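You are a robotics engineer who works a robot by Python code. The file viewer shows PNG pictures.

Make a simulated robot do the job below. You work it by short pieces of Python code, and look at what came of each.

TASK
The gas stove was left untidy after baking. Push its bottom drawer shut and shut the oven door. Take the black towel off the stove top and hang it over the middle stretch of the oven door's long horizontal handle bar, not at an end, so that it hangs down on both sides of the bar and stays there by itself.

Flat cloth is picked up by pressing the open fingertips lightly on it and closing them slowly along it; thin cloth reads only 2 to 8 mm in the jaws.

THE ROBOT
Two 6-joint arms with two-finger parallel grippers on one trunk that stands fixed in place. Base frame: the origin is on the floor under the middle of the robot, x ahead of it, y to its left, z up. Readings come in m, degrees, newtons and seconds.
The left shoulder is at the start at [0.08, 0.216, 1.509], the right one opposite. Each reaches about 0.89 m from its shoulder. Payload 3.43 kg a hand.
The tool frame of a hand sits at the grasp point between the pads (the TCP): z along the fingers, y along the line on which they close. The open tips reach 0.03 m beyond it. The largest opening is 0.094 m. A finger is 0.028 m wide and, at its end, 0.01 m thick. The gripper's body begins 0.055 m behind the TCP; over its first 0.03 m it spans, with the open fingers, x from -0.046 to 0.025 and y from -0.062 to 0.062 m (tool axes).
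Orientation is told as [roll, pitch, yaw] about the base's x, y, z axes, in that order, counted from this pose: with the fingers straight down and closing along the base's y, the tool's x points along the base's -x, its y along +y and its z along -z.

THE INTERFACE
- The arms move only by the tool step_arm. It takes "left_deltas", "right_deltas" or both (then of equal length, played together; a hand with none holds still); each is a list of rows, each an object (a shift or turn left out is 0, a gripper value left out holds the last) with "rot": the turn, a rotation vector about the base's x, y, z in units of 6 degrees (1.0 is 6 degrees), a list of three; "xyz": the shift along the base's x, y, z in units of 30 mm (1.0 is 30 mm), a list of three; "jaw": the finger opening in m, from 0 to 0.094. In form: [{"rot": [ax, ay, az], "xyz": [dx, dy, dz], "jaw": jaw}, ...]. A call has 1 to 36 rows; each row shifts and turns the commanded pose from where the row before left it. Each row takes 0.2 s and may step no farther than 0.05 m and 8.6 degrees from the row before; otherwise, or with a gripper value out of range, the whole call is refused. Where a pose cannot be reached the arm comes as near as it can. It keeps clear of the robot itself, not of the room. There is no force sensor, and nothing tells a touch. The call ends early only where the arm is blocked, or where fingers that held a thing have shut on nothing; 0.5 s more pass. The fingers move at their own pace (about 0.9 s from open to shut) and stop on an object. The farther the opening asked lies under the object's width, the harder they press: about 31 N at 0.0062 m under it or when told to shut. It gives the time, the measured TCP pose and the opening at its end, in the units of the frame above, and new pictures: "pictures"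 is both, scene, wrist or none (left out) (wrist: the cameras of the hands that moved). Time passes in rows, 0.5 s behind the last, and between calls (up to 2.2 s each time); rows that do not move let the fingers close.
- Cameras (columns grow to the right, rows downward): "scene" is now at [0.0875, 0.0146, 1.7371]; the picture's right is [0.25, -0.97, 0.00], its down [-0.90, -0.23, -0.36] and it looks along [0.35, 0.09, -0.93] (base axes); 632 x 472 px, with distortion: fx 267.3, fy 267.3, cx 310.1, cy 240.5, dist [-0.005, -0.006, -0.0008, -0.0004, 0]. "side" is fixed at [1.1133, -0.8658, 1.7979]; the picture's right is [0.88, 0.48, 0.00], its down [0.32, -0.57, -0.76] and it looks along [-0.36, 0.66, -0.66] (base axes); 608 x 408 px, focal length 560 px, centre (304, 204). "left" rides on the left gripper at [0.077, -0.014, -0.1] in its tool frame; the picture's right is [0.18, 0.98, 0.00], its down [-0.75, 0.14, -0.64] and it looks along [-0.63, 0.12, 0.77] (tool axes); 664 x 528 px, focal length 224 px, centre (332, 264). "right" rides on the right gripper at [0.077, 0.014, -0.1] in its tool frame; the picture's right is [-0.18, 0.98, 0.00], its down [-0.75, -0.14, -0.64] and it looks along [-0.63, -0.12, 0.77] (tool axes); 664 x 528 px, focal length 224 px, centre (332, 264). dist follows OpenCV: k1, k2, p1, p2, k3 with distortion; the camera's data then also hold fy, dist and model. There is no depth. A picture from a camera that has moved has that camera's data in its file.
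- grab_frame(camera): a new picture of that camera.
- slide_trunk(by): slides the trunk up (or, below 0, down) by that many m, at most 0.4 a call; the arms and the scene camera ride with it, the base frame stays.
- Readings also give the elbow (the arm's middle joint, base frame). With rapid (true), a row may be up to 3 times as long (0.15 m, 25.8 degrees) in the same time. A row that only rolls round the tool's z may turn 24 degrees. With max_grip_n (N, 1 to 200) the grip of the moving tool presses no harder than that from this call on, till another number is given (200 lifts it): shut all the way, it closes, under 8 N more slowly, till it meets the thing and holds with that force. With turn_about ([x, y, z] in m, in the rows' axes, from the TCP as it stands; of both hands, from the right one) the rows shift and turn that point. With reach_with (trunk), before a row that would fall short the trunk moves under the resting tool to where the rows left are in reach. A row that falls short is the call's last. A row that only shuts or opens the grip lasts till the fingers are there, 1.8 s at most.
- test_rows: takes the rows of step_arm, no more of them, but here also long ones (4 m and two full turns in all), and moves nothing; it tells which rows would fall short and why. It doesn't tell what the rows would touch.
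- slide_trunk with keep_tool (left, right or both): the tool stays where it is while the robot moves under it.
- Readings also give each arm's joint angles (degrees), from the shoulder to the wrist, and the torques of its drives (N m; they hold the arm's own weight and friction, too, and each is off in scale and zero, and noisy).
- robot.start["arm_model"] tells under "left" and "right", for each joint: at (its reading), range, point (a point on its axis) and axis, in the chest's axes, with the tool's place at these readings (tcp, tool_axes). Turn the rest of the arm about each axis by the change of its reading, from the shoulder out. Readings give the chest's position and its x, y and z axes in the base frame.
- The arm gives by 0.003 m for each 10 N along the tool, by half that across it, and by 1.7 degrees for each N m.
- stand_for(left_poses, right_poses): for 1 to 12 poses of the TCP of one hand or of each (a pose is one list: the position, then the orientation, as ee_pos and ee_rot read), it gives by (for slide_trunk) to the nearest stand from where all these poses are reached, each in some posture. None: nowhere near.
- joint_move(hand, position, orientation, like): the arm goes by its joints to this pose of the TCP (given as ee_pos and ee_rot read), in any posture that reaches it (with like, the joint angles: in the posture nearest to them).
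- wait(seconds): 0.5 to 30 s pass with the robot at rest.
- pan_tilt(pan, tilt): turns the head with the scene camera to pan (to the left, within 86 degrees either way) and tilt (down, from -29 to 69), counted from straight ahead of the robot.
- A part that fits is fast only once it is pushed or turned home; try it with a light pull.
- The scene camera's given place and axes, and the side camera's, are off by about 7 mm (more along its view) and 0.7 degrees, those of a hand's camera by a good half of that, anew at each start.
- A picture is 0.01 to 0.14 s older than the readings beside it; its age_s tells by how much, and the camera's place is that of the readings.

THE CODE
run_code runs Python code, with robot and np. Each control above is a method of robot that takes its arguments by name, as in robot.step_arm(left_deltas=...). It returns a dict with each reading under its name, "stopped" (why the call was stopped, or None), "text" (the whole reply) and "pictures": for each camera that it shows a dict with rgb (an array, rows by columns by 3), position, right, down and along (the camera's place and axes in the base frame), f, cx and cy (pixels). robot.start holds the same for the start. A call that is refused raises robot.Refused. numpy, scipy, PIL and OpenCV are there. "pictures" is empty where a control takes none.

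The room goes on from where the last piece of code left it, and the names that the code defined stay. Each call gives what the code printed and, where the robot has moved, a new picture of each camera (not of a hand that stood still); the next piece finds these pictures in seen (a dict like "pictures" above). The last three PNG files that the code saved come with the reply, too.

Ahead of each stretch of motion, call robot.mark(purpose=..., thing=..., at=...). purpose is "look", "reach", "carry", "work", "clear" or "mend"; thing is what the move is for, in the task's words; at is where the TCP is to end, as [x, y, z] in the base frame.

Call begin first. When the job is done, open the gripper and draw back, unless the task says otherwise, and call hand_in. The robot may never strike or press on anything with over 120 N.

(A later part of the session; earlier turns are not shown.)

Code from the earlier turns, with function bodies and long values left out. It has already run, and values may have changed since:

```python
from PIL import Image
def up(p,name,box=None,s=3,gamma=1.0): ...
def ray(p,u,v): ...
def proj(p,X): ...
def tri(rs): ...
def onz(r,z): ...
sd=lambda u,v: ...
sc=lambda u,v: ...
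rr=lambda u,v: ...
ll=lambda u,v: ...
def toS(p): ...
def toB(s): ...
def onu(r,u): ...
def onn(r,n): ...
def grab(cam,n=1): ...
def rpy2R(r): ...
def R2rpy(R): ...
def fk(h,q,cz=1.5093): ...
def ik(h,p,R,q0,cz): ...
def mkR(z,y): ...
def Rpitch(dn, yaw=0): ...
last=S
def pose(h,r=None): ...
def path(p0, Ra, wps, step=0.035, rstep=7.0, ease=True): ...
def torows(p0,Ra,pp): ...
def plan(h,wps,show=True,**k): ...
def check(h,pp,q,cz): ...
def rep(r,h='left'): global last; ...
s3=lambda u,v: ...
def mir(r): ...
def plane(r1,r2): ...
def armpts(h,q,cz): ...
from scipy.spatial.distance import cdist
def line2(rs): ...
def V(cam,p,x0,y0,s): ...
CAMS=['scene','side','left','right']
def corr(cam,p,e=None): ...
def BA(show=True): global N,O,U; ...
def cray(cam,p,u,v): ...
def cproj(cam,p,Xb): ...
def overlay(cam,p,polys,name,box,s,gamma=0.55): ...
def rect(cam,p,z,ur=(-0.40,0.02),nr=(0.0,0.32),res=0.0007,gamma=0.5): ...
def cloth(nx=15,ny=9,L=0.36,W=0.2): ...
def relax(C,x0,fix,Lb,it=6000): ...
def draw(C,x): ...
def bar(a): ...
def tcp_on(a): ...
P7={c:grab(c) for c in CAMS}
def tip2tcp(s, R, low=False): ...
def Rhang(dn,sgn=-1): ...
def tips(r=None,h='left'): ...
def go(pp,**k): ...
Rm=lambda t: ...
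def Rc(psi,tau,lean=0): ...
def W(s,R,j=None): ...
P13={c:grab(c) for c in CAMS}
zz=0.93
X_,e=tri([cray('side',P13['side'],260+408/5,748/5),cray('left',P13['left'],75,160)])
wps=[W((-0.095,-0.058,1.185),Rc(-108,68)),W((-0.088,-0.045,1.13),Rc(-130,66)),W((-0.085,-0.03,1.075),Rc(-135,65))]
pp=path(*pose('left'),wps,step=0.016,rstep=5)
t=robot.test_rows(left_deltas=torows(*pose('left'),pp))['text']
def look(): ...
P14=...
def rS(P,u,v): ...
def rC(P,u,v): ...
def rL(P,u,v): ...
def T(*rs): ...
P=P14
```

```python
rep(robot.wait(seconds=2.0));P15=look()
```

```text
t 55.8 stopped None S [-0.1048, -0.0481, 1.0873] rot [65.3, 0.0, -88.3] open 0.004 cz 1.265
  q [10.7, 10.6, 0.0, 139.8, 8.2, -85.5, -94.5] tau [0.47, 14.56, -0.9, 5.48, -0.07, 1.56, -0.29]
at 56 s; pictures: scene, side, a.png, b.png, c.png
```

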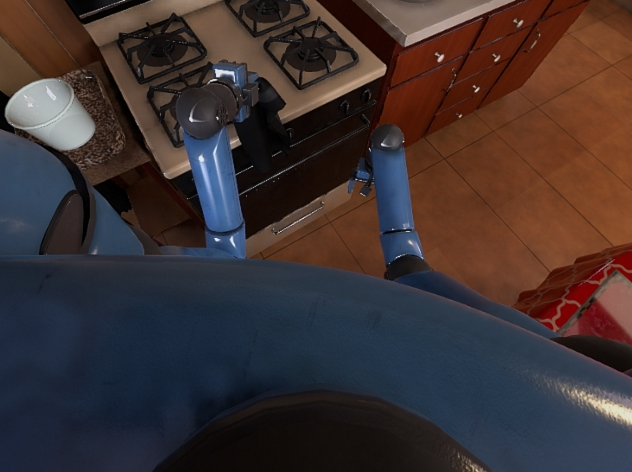

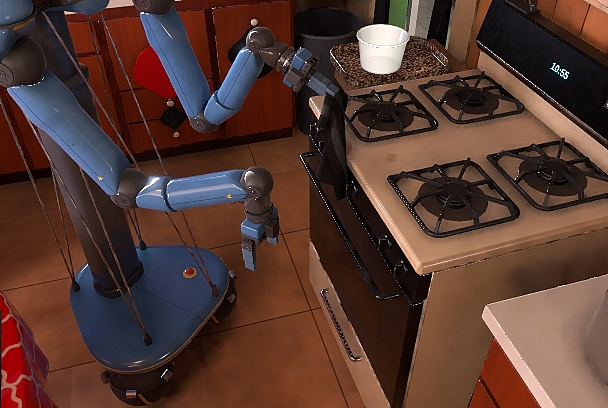

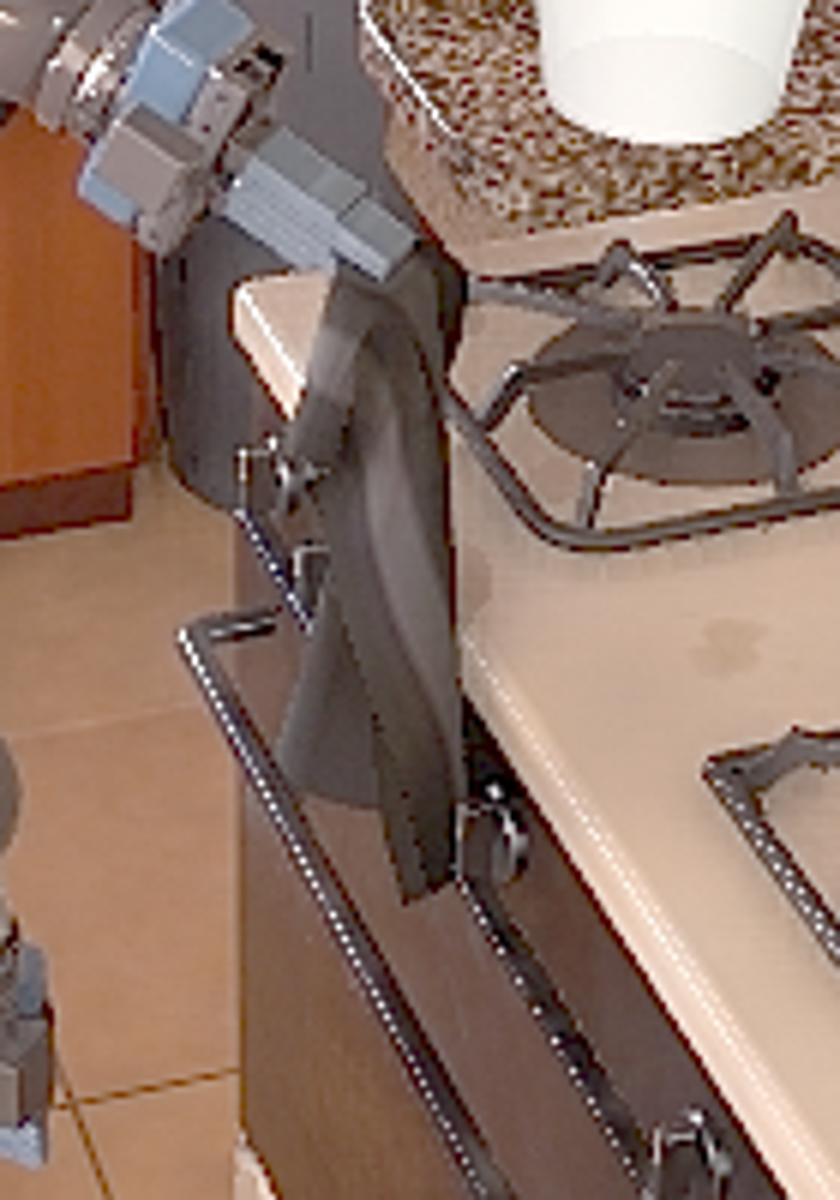

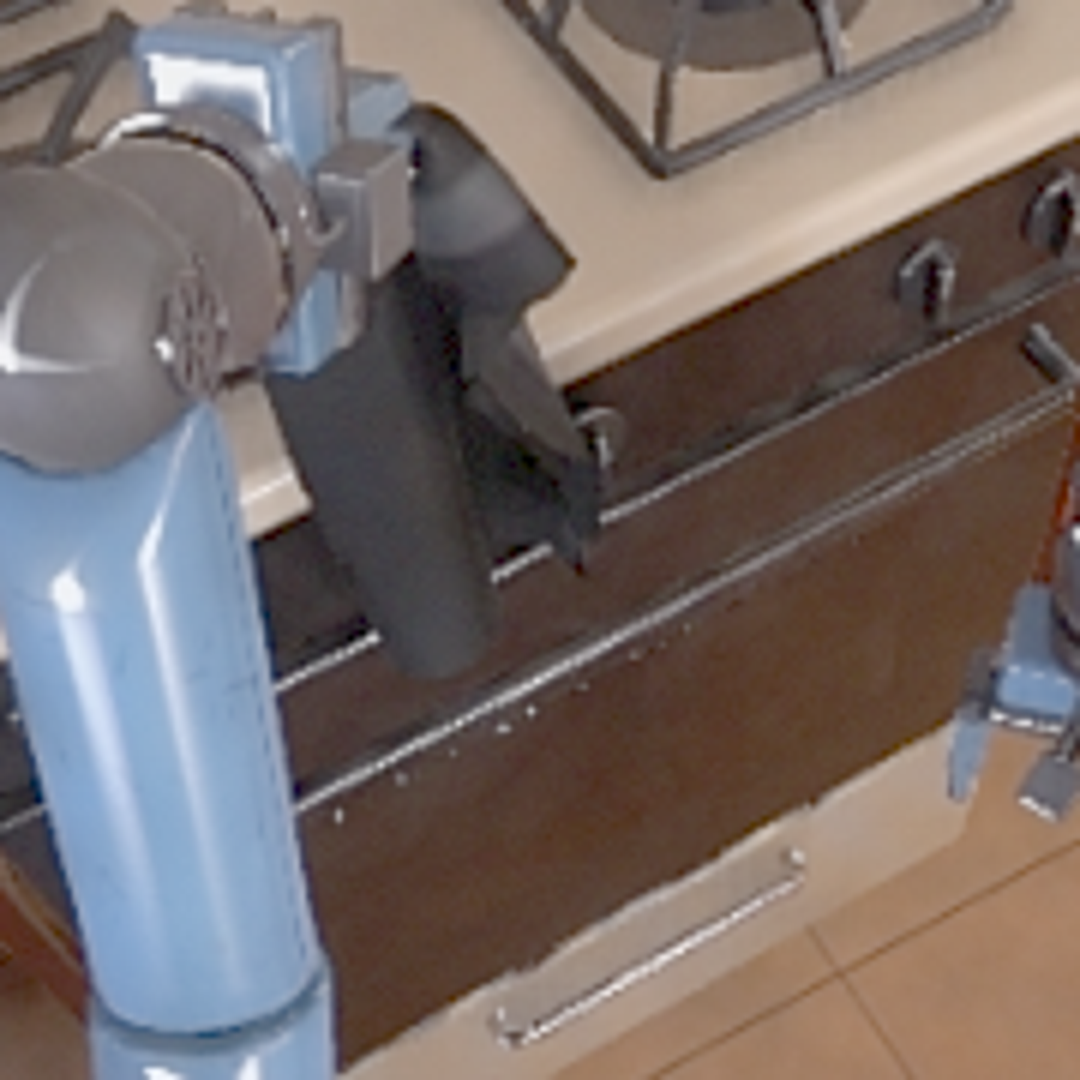

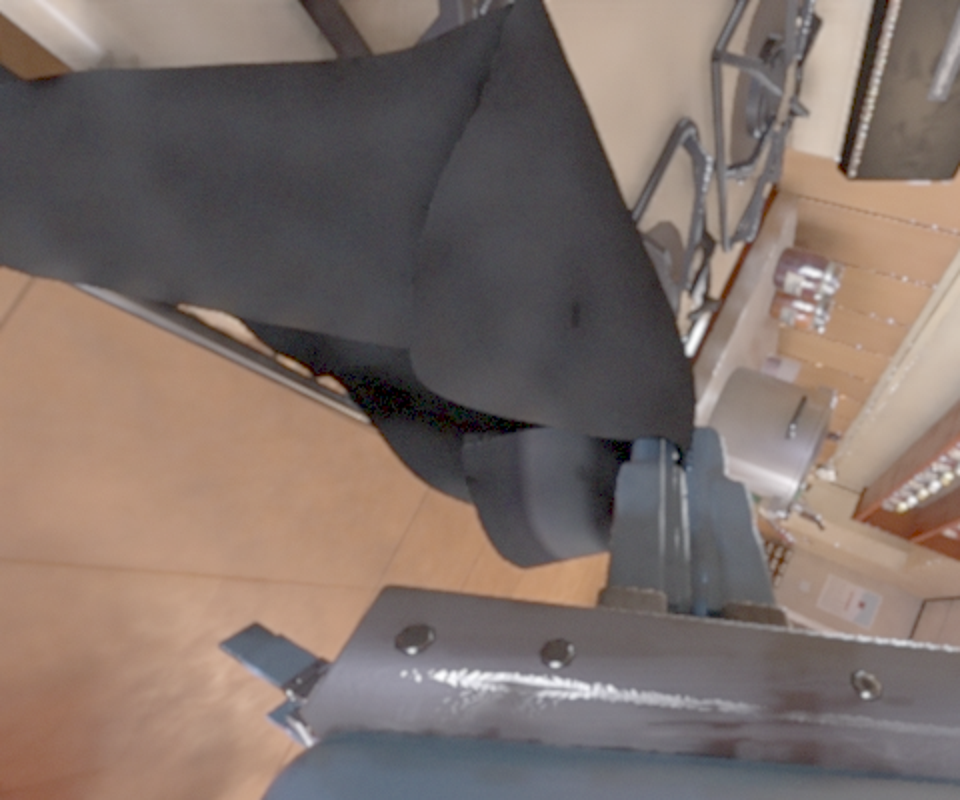

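```python
P=P15
T(rC(P,581,574),rS(P,405,905))
T(rC(P,425,678),rS(P,285,785));T(rC(P,445,680),rS(P,290,790))
P16={c:grab(c) for c in CAMS}
Image.fromarray(np.vstack([np.hstack([rect(c,Q[c],0.785,(-0.25,0.05),(-0.15,0.1),0.0006,0.4) for c in ['scene','side','left']]) for Q in (P15,P16)])).save('b.png')
overlay('side',P16['side'],[[(u,-0.05,0.737) for u in (-0.3,0,0.3)],[(u,0.0,0.768) for u in (-0.37,0,0.37)]],'a.png',(290,130,430,320),6,0.45)
```

```text
[-0.028 -0.032  0.77 ] [0.002, 0.002]
[-0.133 -0.052  0.771] [0.0065, 0.0065]
[-0.125 -0.055  0.771] [0.0029, 0.0029]
at 56 s; pictures: b.png, a.png
```

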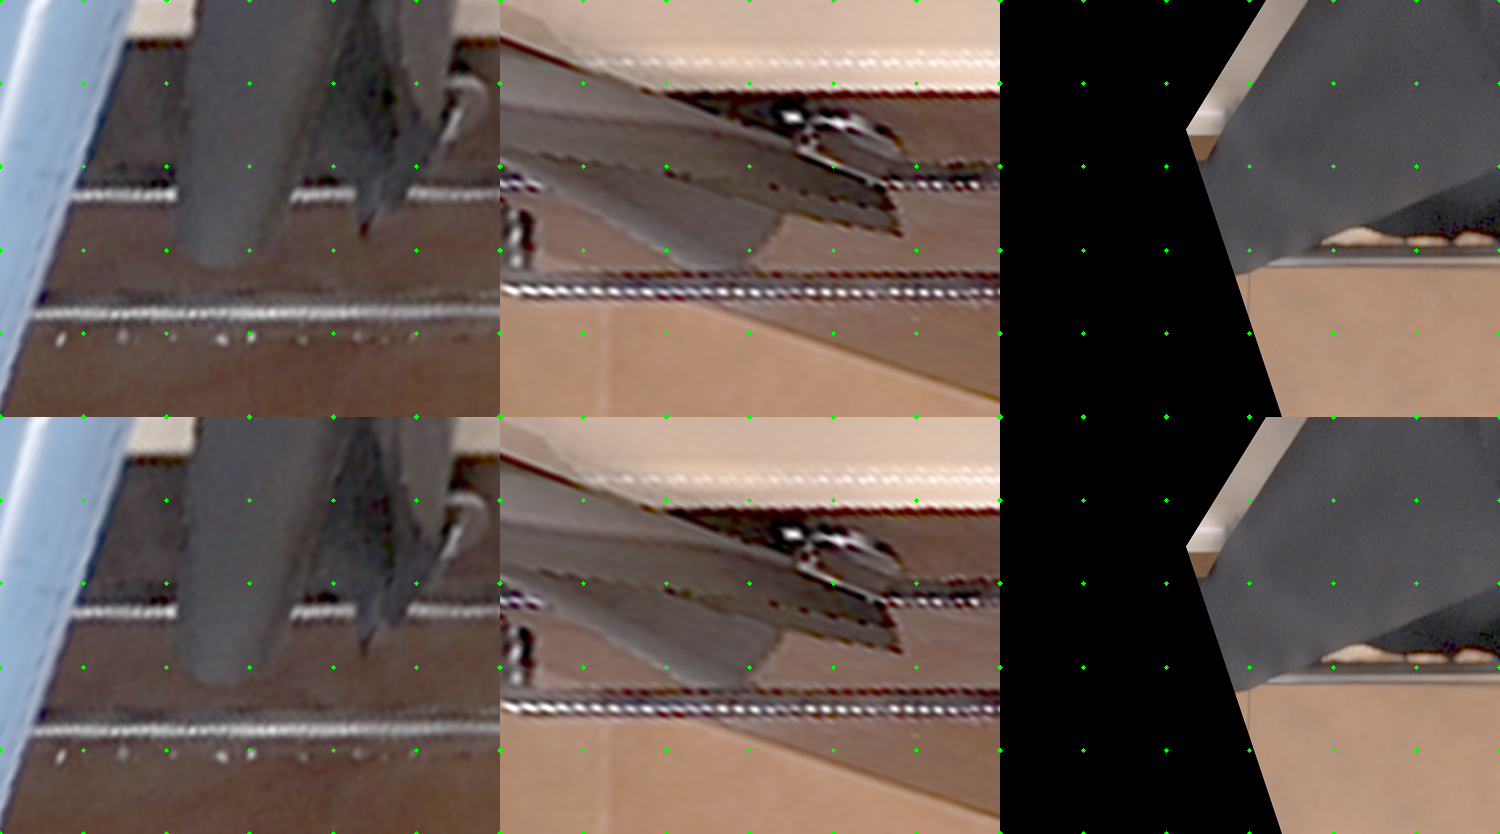

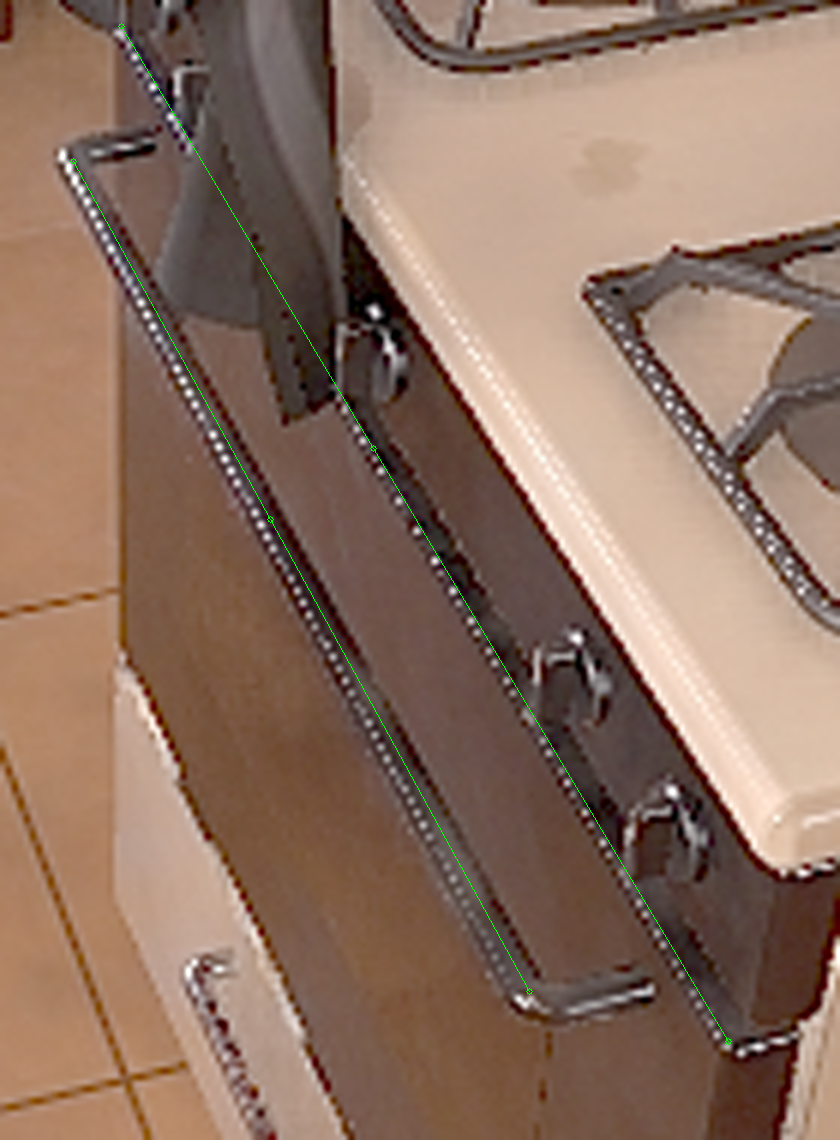

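```python
wps=[W((-0.088,-0.026,1.055),Rc(-137,65)),W((-0.092,-0.015,1.048),Rc(-150,65))]
pp=path(*pose('left'),wps,step=0.006,rstep=2.5)
check('left',pp[-1:],last['left_joint angles'],1.265)
t=robot.test_rows(left_deltas=torows(*pose('left'),pp))['text'];print(t)
if 'every row' in t:
    go(pp);P17=look()
    Image.fromarray(np.hstack([rect(c,P17[c],0.757,(-0.25,0.05),(-0.15,0.1),0.0005,0.4) for c in ['scene','side']])).save('c.png')
```

```text
[-0.116 -0.029  1.061] [  23.   11.    0.  132.   32.  -84. -111.] 0.0 elb [-0.366 -0.323  0.916] wr [-0.276 -0.122  1.147]
every row is in reach
t 58.1 stopped None S [-0.1146, -0.0279, 1.06] rot [64.9, 0.4, -103.1] open 0.004 cz 1.265
  q [22.3, 10.7, 0.0, 132.5, 31.7, -84.2, -110.7] tau [0.66, 14.59, -0.86, 6.16, 0.16, 1.61, -0.3]
  tips ([-0.0912, -0.0141, 1.0473], 1.0472) cmd [-0.1155, -0.0286, 1.0607]
at 58 s; pictures: scene, left, side, a.png, b.png, c.png
```

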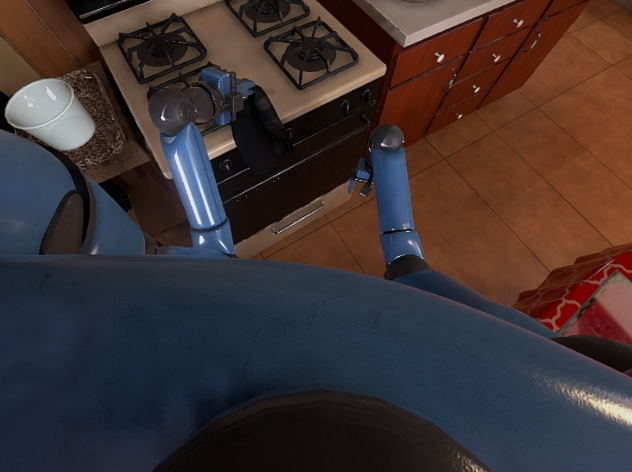

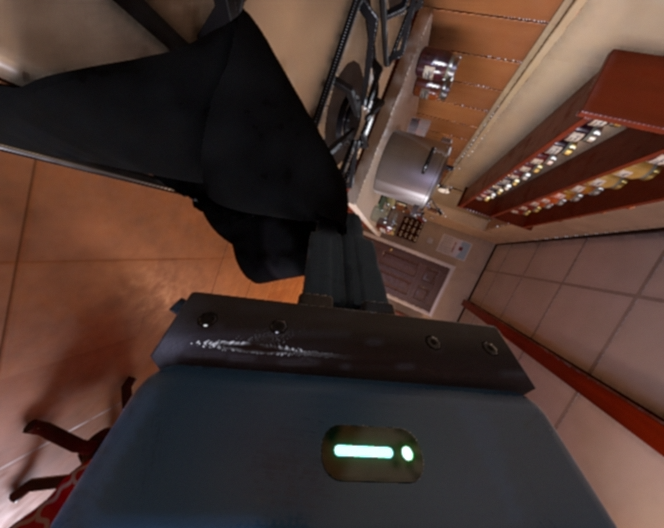

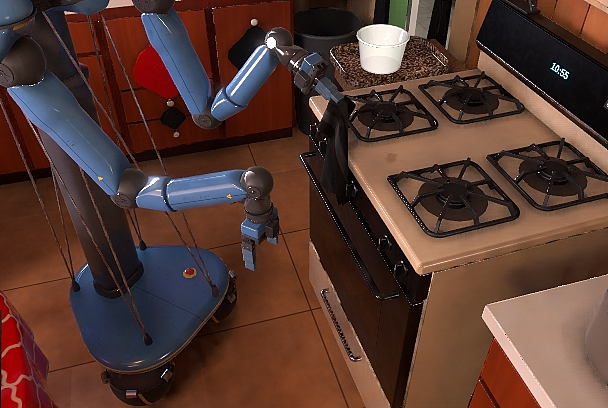

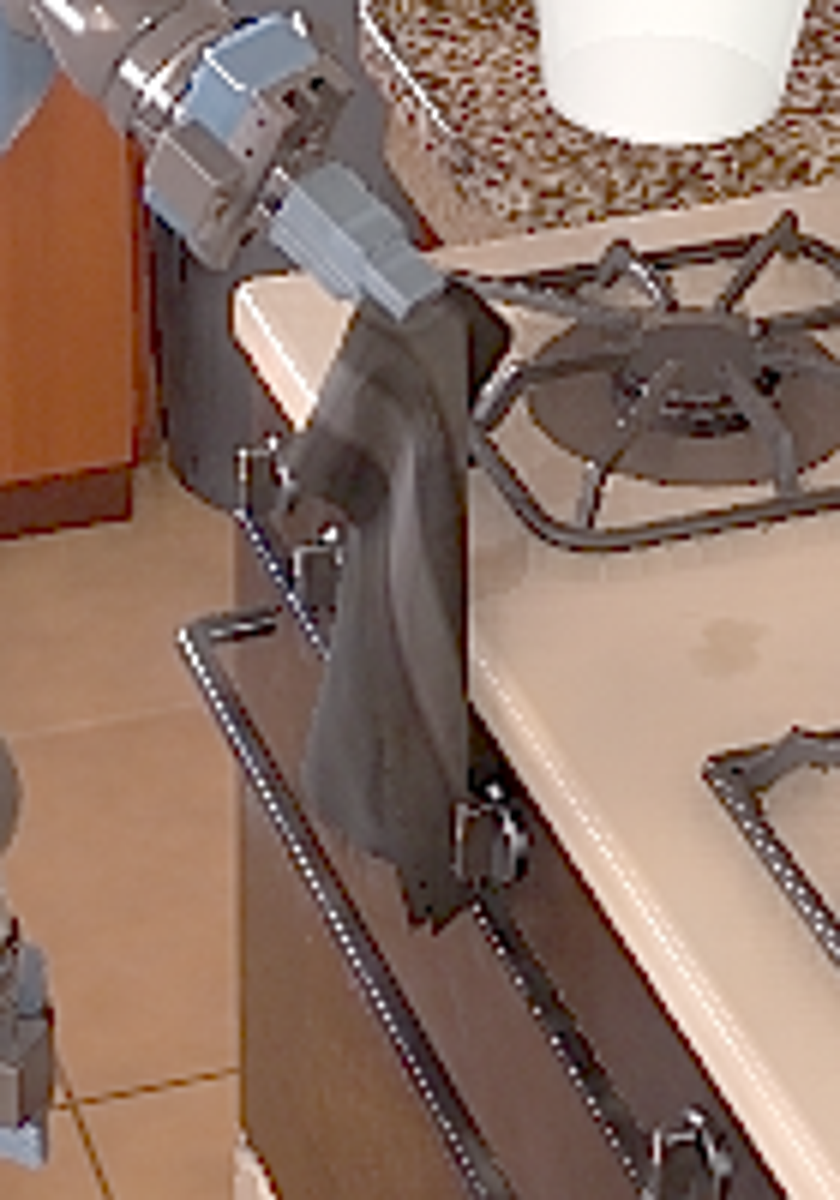

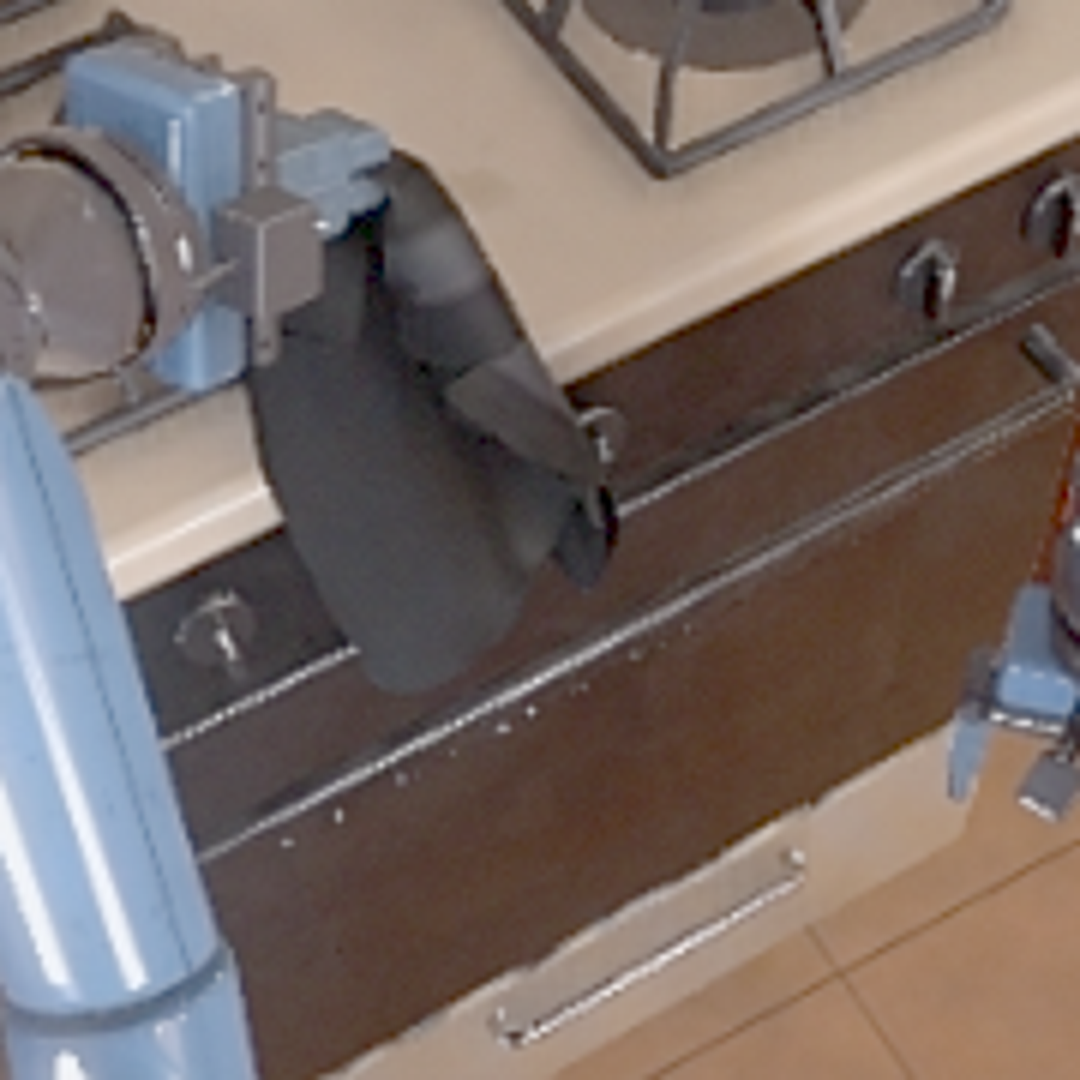

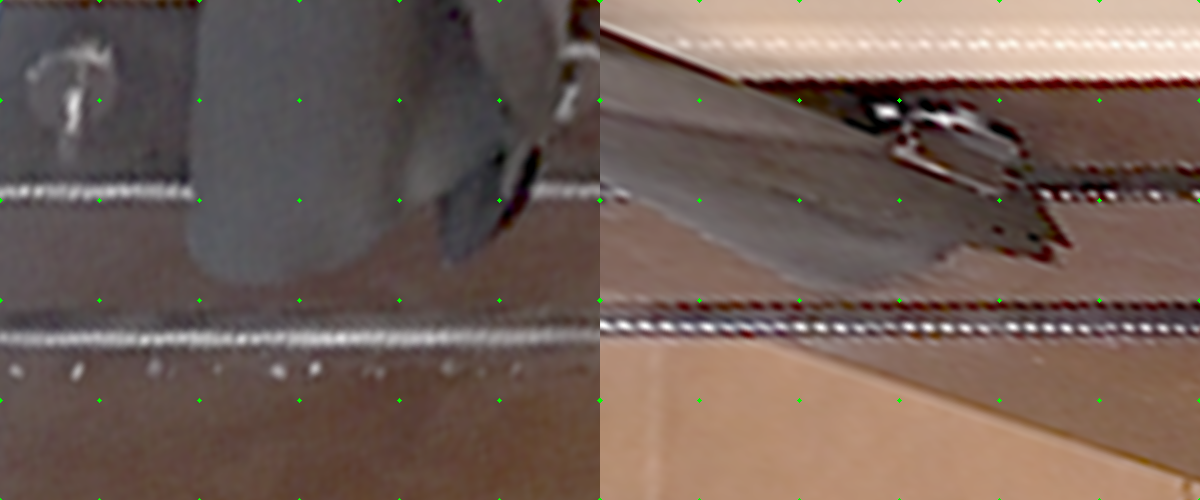

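```python
P18={c:grab(c) for c in CAMS}
Image.fromarray(np.hstack([rect(c,P18[c],0.757,(-0.25,0.05),(-0.15,0.1),0.0006,0.4) for c in ['scene','side','left']])).save('c.png')
```

```text
at 59 s; pictures: c.png
```

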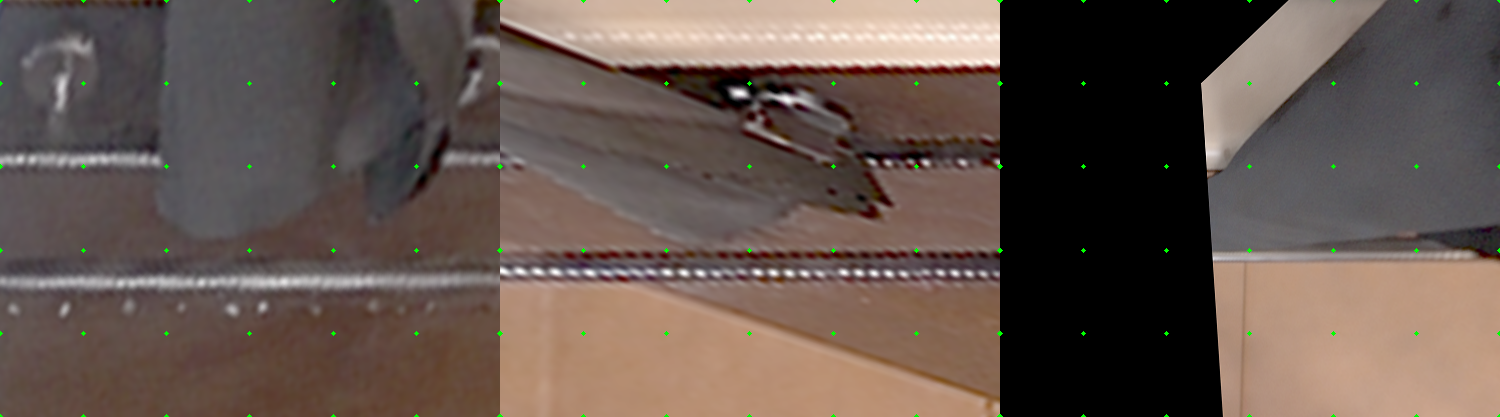

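```python
wps=[W((-0.093,-0.012,1.03),Rc(-152,65)),W((-0.094,-0.014,1.003),Rc(-150,65))]
pp=path(*pose('left'),wps,step=0.007,rstep=2.5)
go(pp);P19=look()
```

```text
t 60.5 stopped None S [-0.1176, -0.0275, 1.0157] rot [64.9, -0.5, -103.7] open 0.004 cz 1.265
  q [23.2, 5.6, 0.0, 128.8, 34.0, -77.3, -115.8] tau [0.38, 13.91, -0.75, 6.44, 0.32, 1.49, -0.33]
  tips ([-0.0939, -0.0142, 1.003], 1.0029) cmd [-0.1175, -0.0276, 1.0157]
at 61 s; pictures: scene, left, side, a.png, b.png, c.png
```

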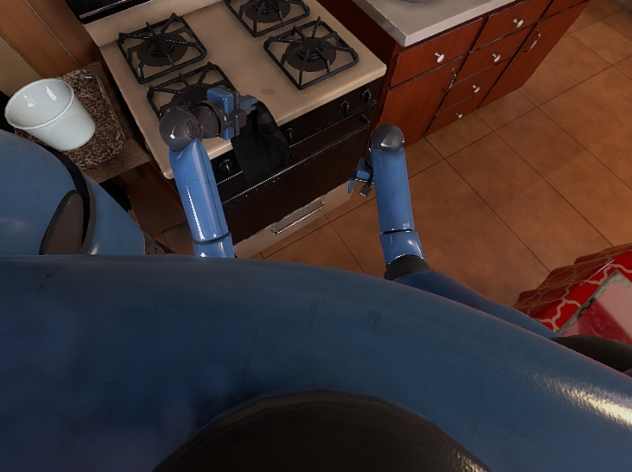

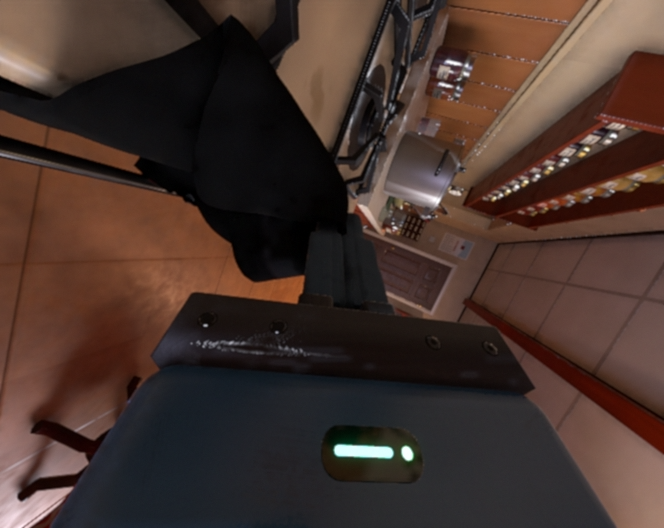

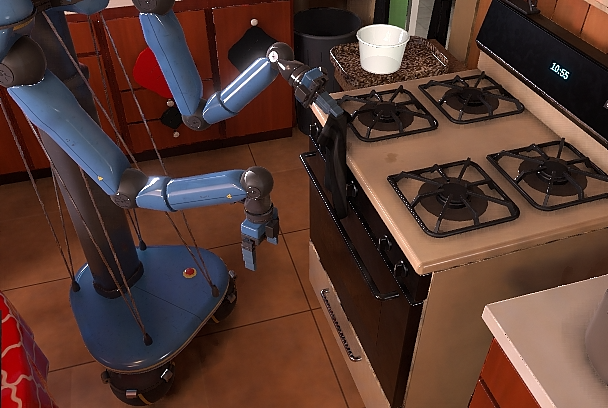

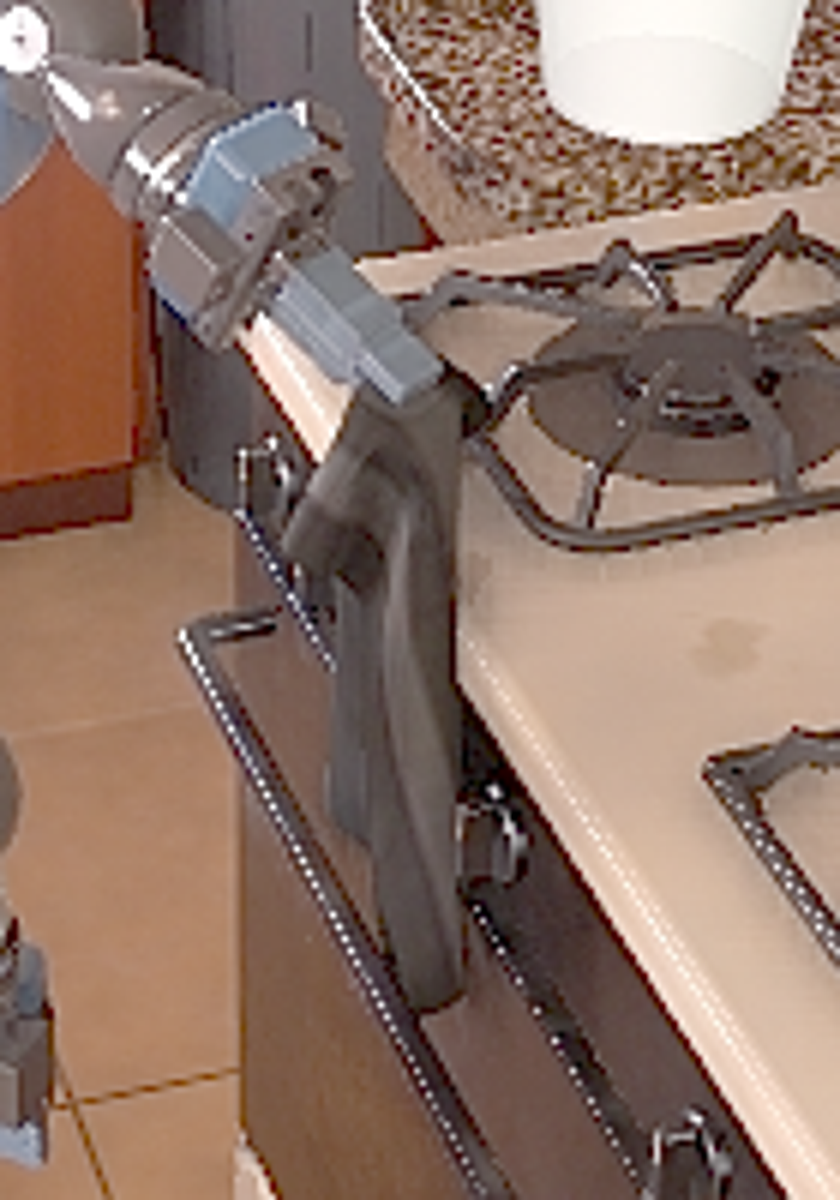

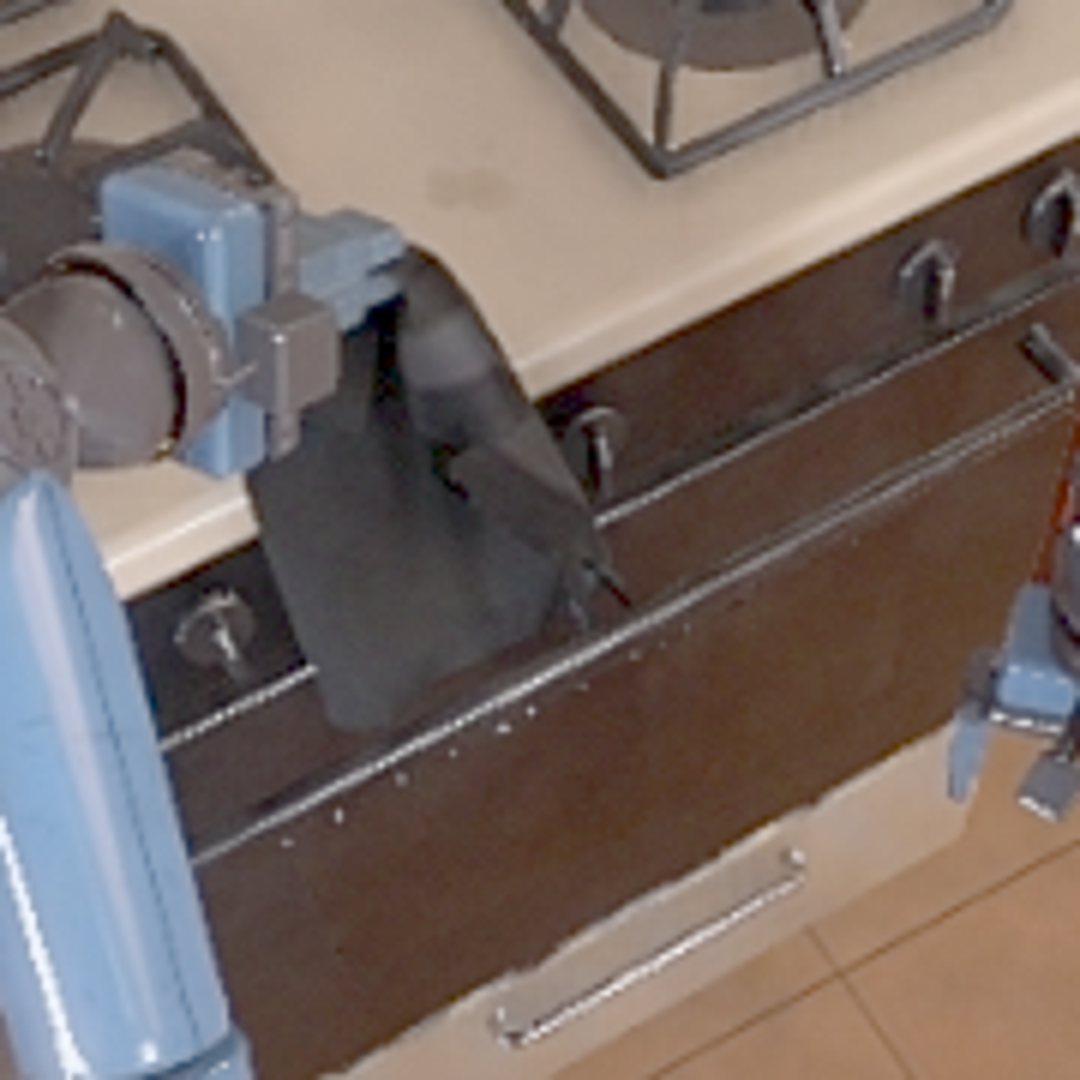

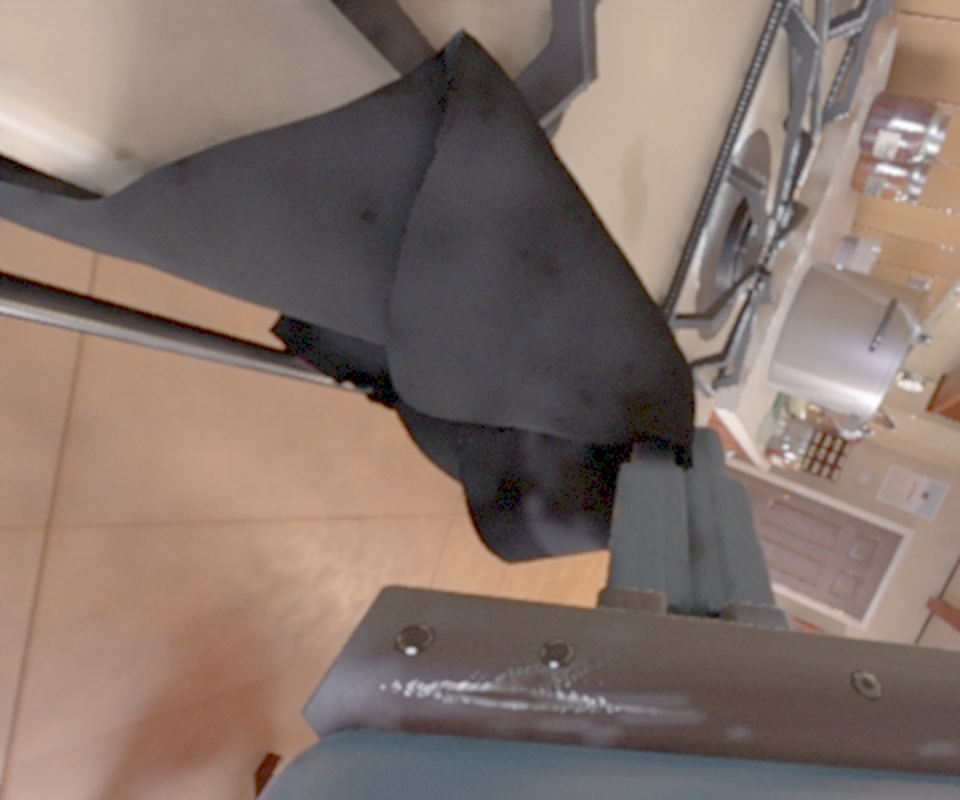

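```python
wps=[W((-0.094,-0.024,0.97),Rc(-141,65)),W((-0.092,-0.036,0.92),Rc(-120,65)),W((-0.085,-0.05,0.868),Rc(-100,65))]
pp=path(*pose('left'),wps,step=0.012,rstep=4.5)
check('left',pp[::3],last['left_joint angles'],1.265)
t=robot.test_rows(left_deltas=torows(*pose('left'),pp))['text'];print(t)
if 'every row' in t:
    go(pp);P20=look()
    up(P20['side'],'a.png',(270,90,410,290),6,0.45)
```

```text
[-0.117 -0.03   1.01 ] [  22.    4.    0.  129.   32.  -75. -115.] 0.0 elb [-0.382 -0.359  0.906] wr [-0.277 -0.125  1.097]
[-0.115 -0.043  0.979] [  16.   -3.    0.  130.   18.  -65. -106.] 0.0 elb [-0.397 -0.399  0.902] wr [-0.256 -0.164  1.065]
[-0.109 -0.054  0.948] [  5.  -7.   0. 128.  -5. -57. -85.] 0.0 elb [-0.412 -0.421  0.901] wr [-0.22  -0.204  1.035]
[-0.101 -0.064  0.917] [ -5.  -7.   0. 123. -30. -57. -60.] 0.0 elb [-0.414 -0.422  0.901] wr [-0.177 -0.234  1.004]
[-0.091 -0.075  0.886] [-13.  -4.   0. 114. -48. -65. -39.] 0.0 elb [-0.4   -0.412  0.901] wr [-0.13  -0.257  0.973]
every row is in reach
t 64.9 stopped None S [-0.0893, -0.0775, 0.8807] rot [65.0, 0.5, -53.4] open 0.004 cz 1.265
  q [-14.8, -3.7, 0.0, 112.5, -50.7, -66.7, -36.7] tau [0.48, 12.45, -0.7, 7.25, -1.01, 1.05, -0.3]
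  tips ([-0.0846, -0.0507, 0.868], 0.8679) cmd [-0.0897, -0.0768, 0.8807]
at 65 s; pictures: scene, left, side, b.png, c.png, a.png
```

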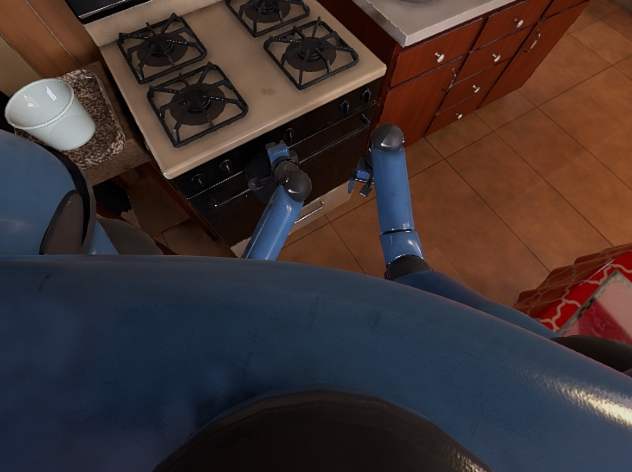

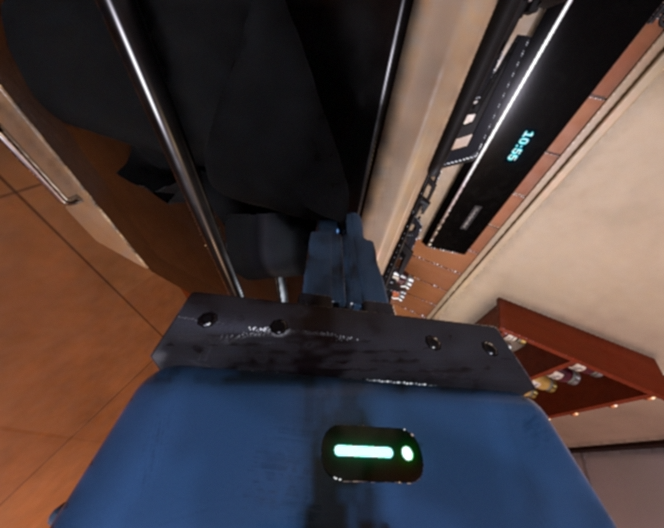

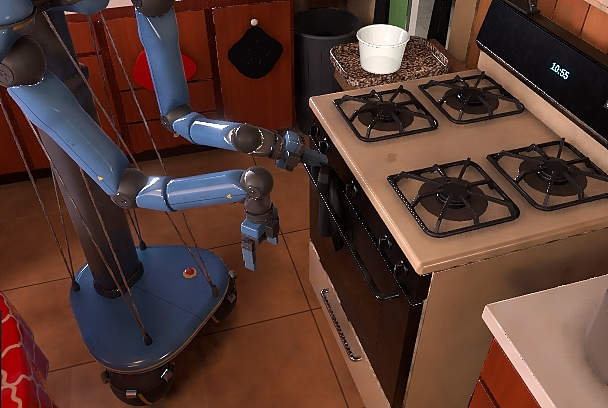

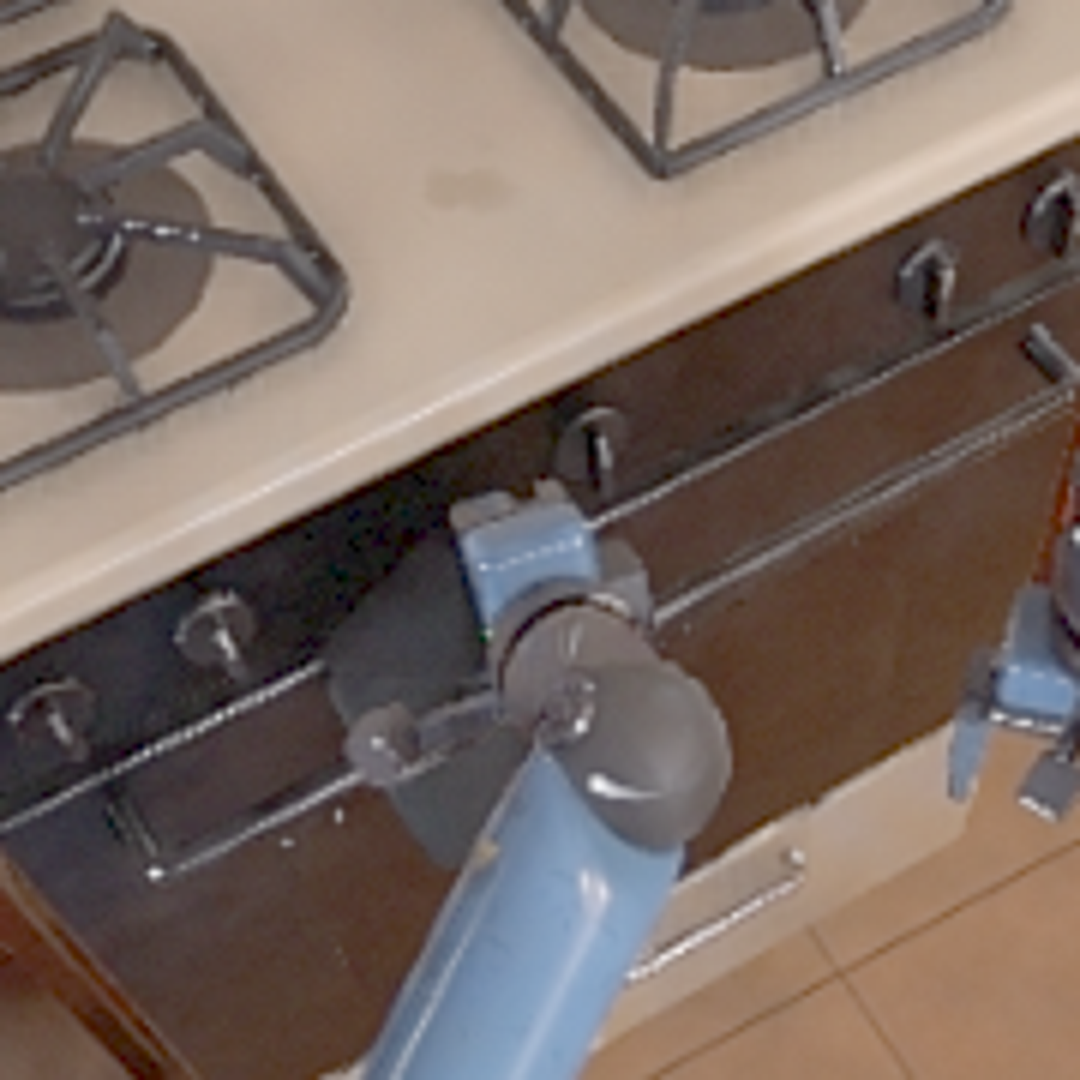

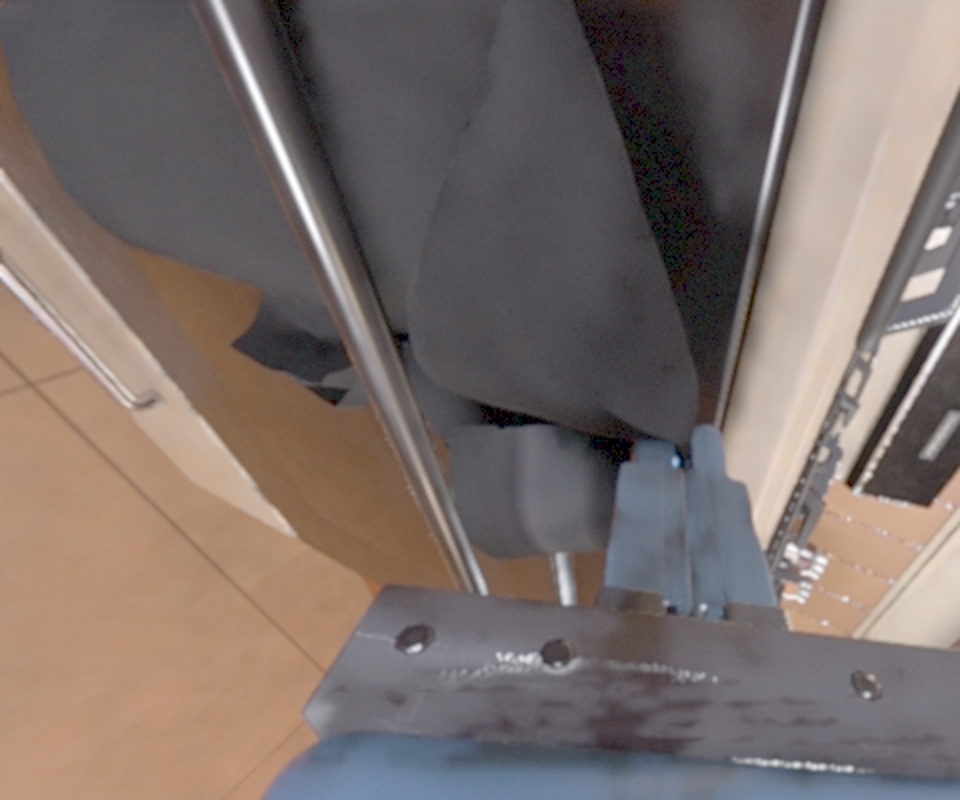

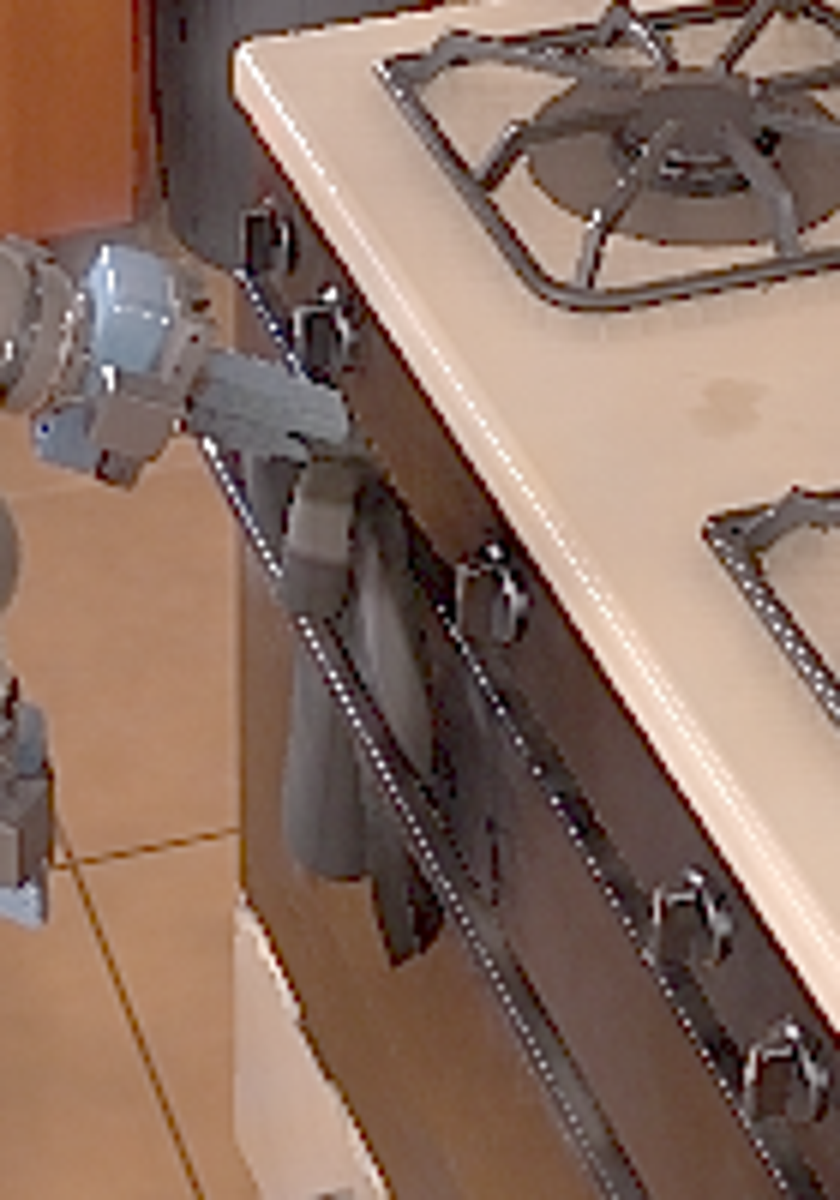

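```python
wps=[W((-0.072,-0.076,0.866),Rc(-101,65)),W((-0.025,-0.09,0.861),Rc(-104,65)),W((-0.008,-0.128,0.835),Rc(-108,66)),W((-0.012,-0.155,0.795),Rc(-109,67)),W((-0.015,-0.164,0.751),Rc(-109,68))]
pp=path(*pose('left'),wps,step=0.016,rstep=4.5)
def boxpts(p,R):
    g=[[x,y,z] for x in np.linspace(-.046,.025,5) for y in np.linspace(-.062,.062,7) for z in np.linspace(-.12,-.055,4)]
    g+=[[x,y,z] for x in(-.014,.014) for y in(-.06,0,.06) for z in np.linspace(-.055,.03,5)]
    g+=[[.077+x,y,-.1+z] for x in(-.02,.02) for y in(-.03,0,.03) for z in(-.02,.02)]
    g+=[[.045*np.cos(a),.045*np.sin(a),z] for a in np.arange(0,6.28,.5) for z in np.linspace(-.24,-.12,6)]
    return p+np.array(g)@R.T
print('gap to right hand',np.array([cdist(boxpts(p,R),boxpts(*pose('right'))).min() for p,R,j in pp]))
check('left',pp[::3],last['left_joint angles'],1.265)
t=robot.test_rows(left_deltas=torows(*pose('left'),pp))['text'];print(t)
```

```text
gap to right hand [0.116 0.107 0.096 0.083 0.071 0.06  0.052 0.049 0.045 0.047 0.044 0.047 0.047 0.048 0.048]
[-0.087 -0.086  0.88 ] [-16.  -4.   0. 113. -51. -67. -36.] 0.0 elb [-0.398 -0.412  0.901] wr [-0.12  -0.269  0.967]
[-0.051 -0.11   0.876] [-22.  -2.   0. 109. -53. -69. -33.] 0.0 elb [-0.383 -0.407  0.902] wr [-0.092 -0.292  0.963]
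[-0.021 -0.136  0.862] [-27.  -0.   0. 105. -55. -68. -29.] 0.0 elb [-0.375 -0.407  0.902] wr [-0.072 -0.316  0.947]
[-0.018 -0.169  0.829] [-32.  -3.   0. 101. -60. -66. -21.] 0.0 elb [-0.39  -0.413  0.901] wr [-0.077 -0.348  0.911]
[-0.023 -0.187  0.786] [-34.  -4.   0.  94. -65. -64. -12.] 0.0 elb [-0.398 -0.415  0.901] wr [-0.084 -0.366  0.865]
every row is in reach
at 66 s; pictures: scene, side
```

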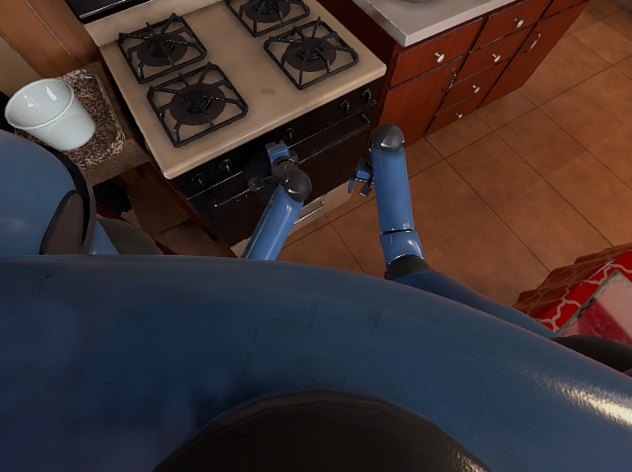

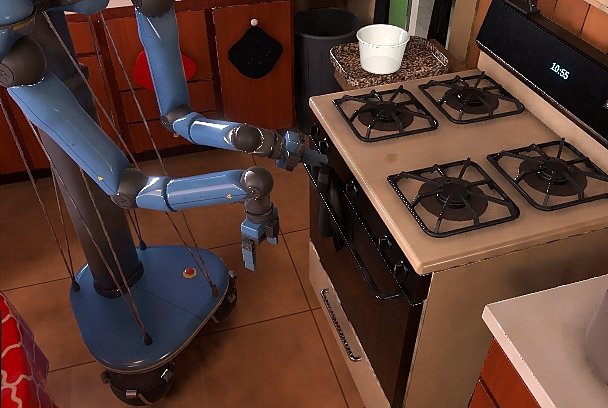

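```python
go(pp);P21=look()
up(P21['side'],'a.png',(250,110,390,310),6,0.45)
```

```text
t 69.3 stopped None S [-0.0249, -0.1893, 0.7628] rot [67.7, -0.3, -62.2] open 0.004 cz 1.265
  q [-34.9, -4.0, 0.0, 89.9, -67.1, -63.1, -6.5] tau [0.72, 11.36, -0.66, 7.54, -1.13, 0.3, -0.33]
  tips ([-0.0159, -0.1631, 0.7514], 0.7513) cmd [-0.0241, -0.1903, 0.7622]
at 69 s; pictures: scene, left, side, b.png, c.png, a.png
```

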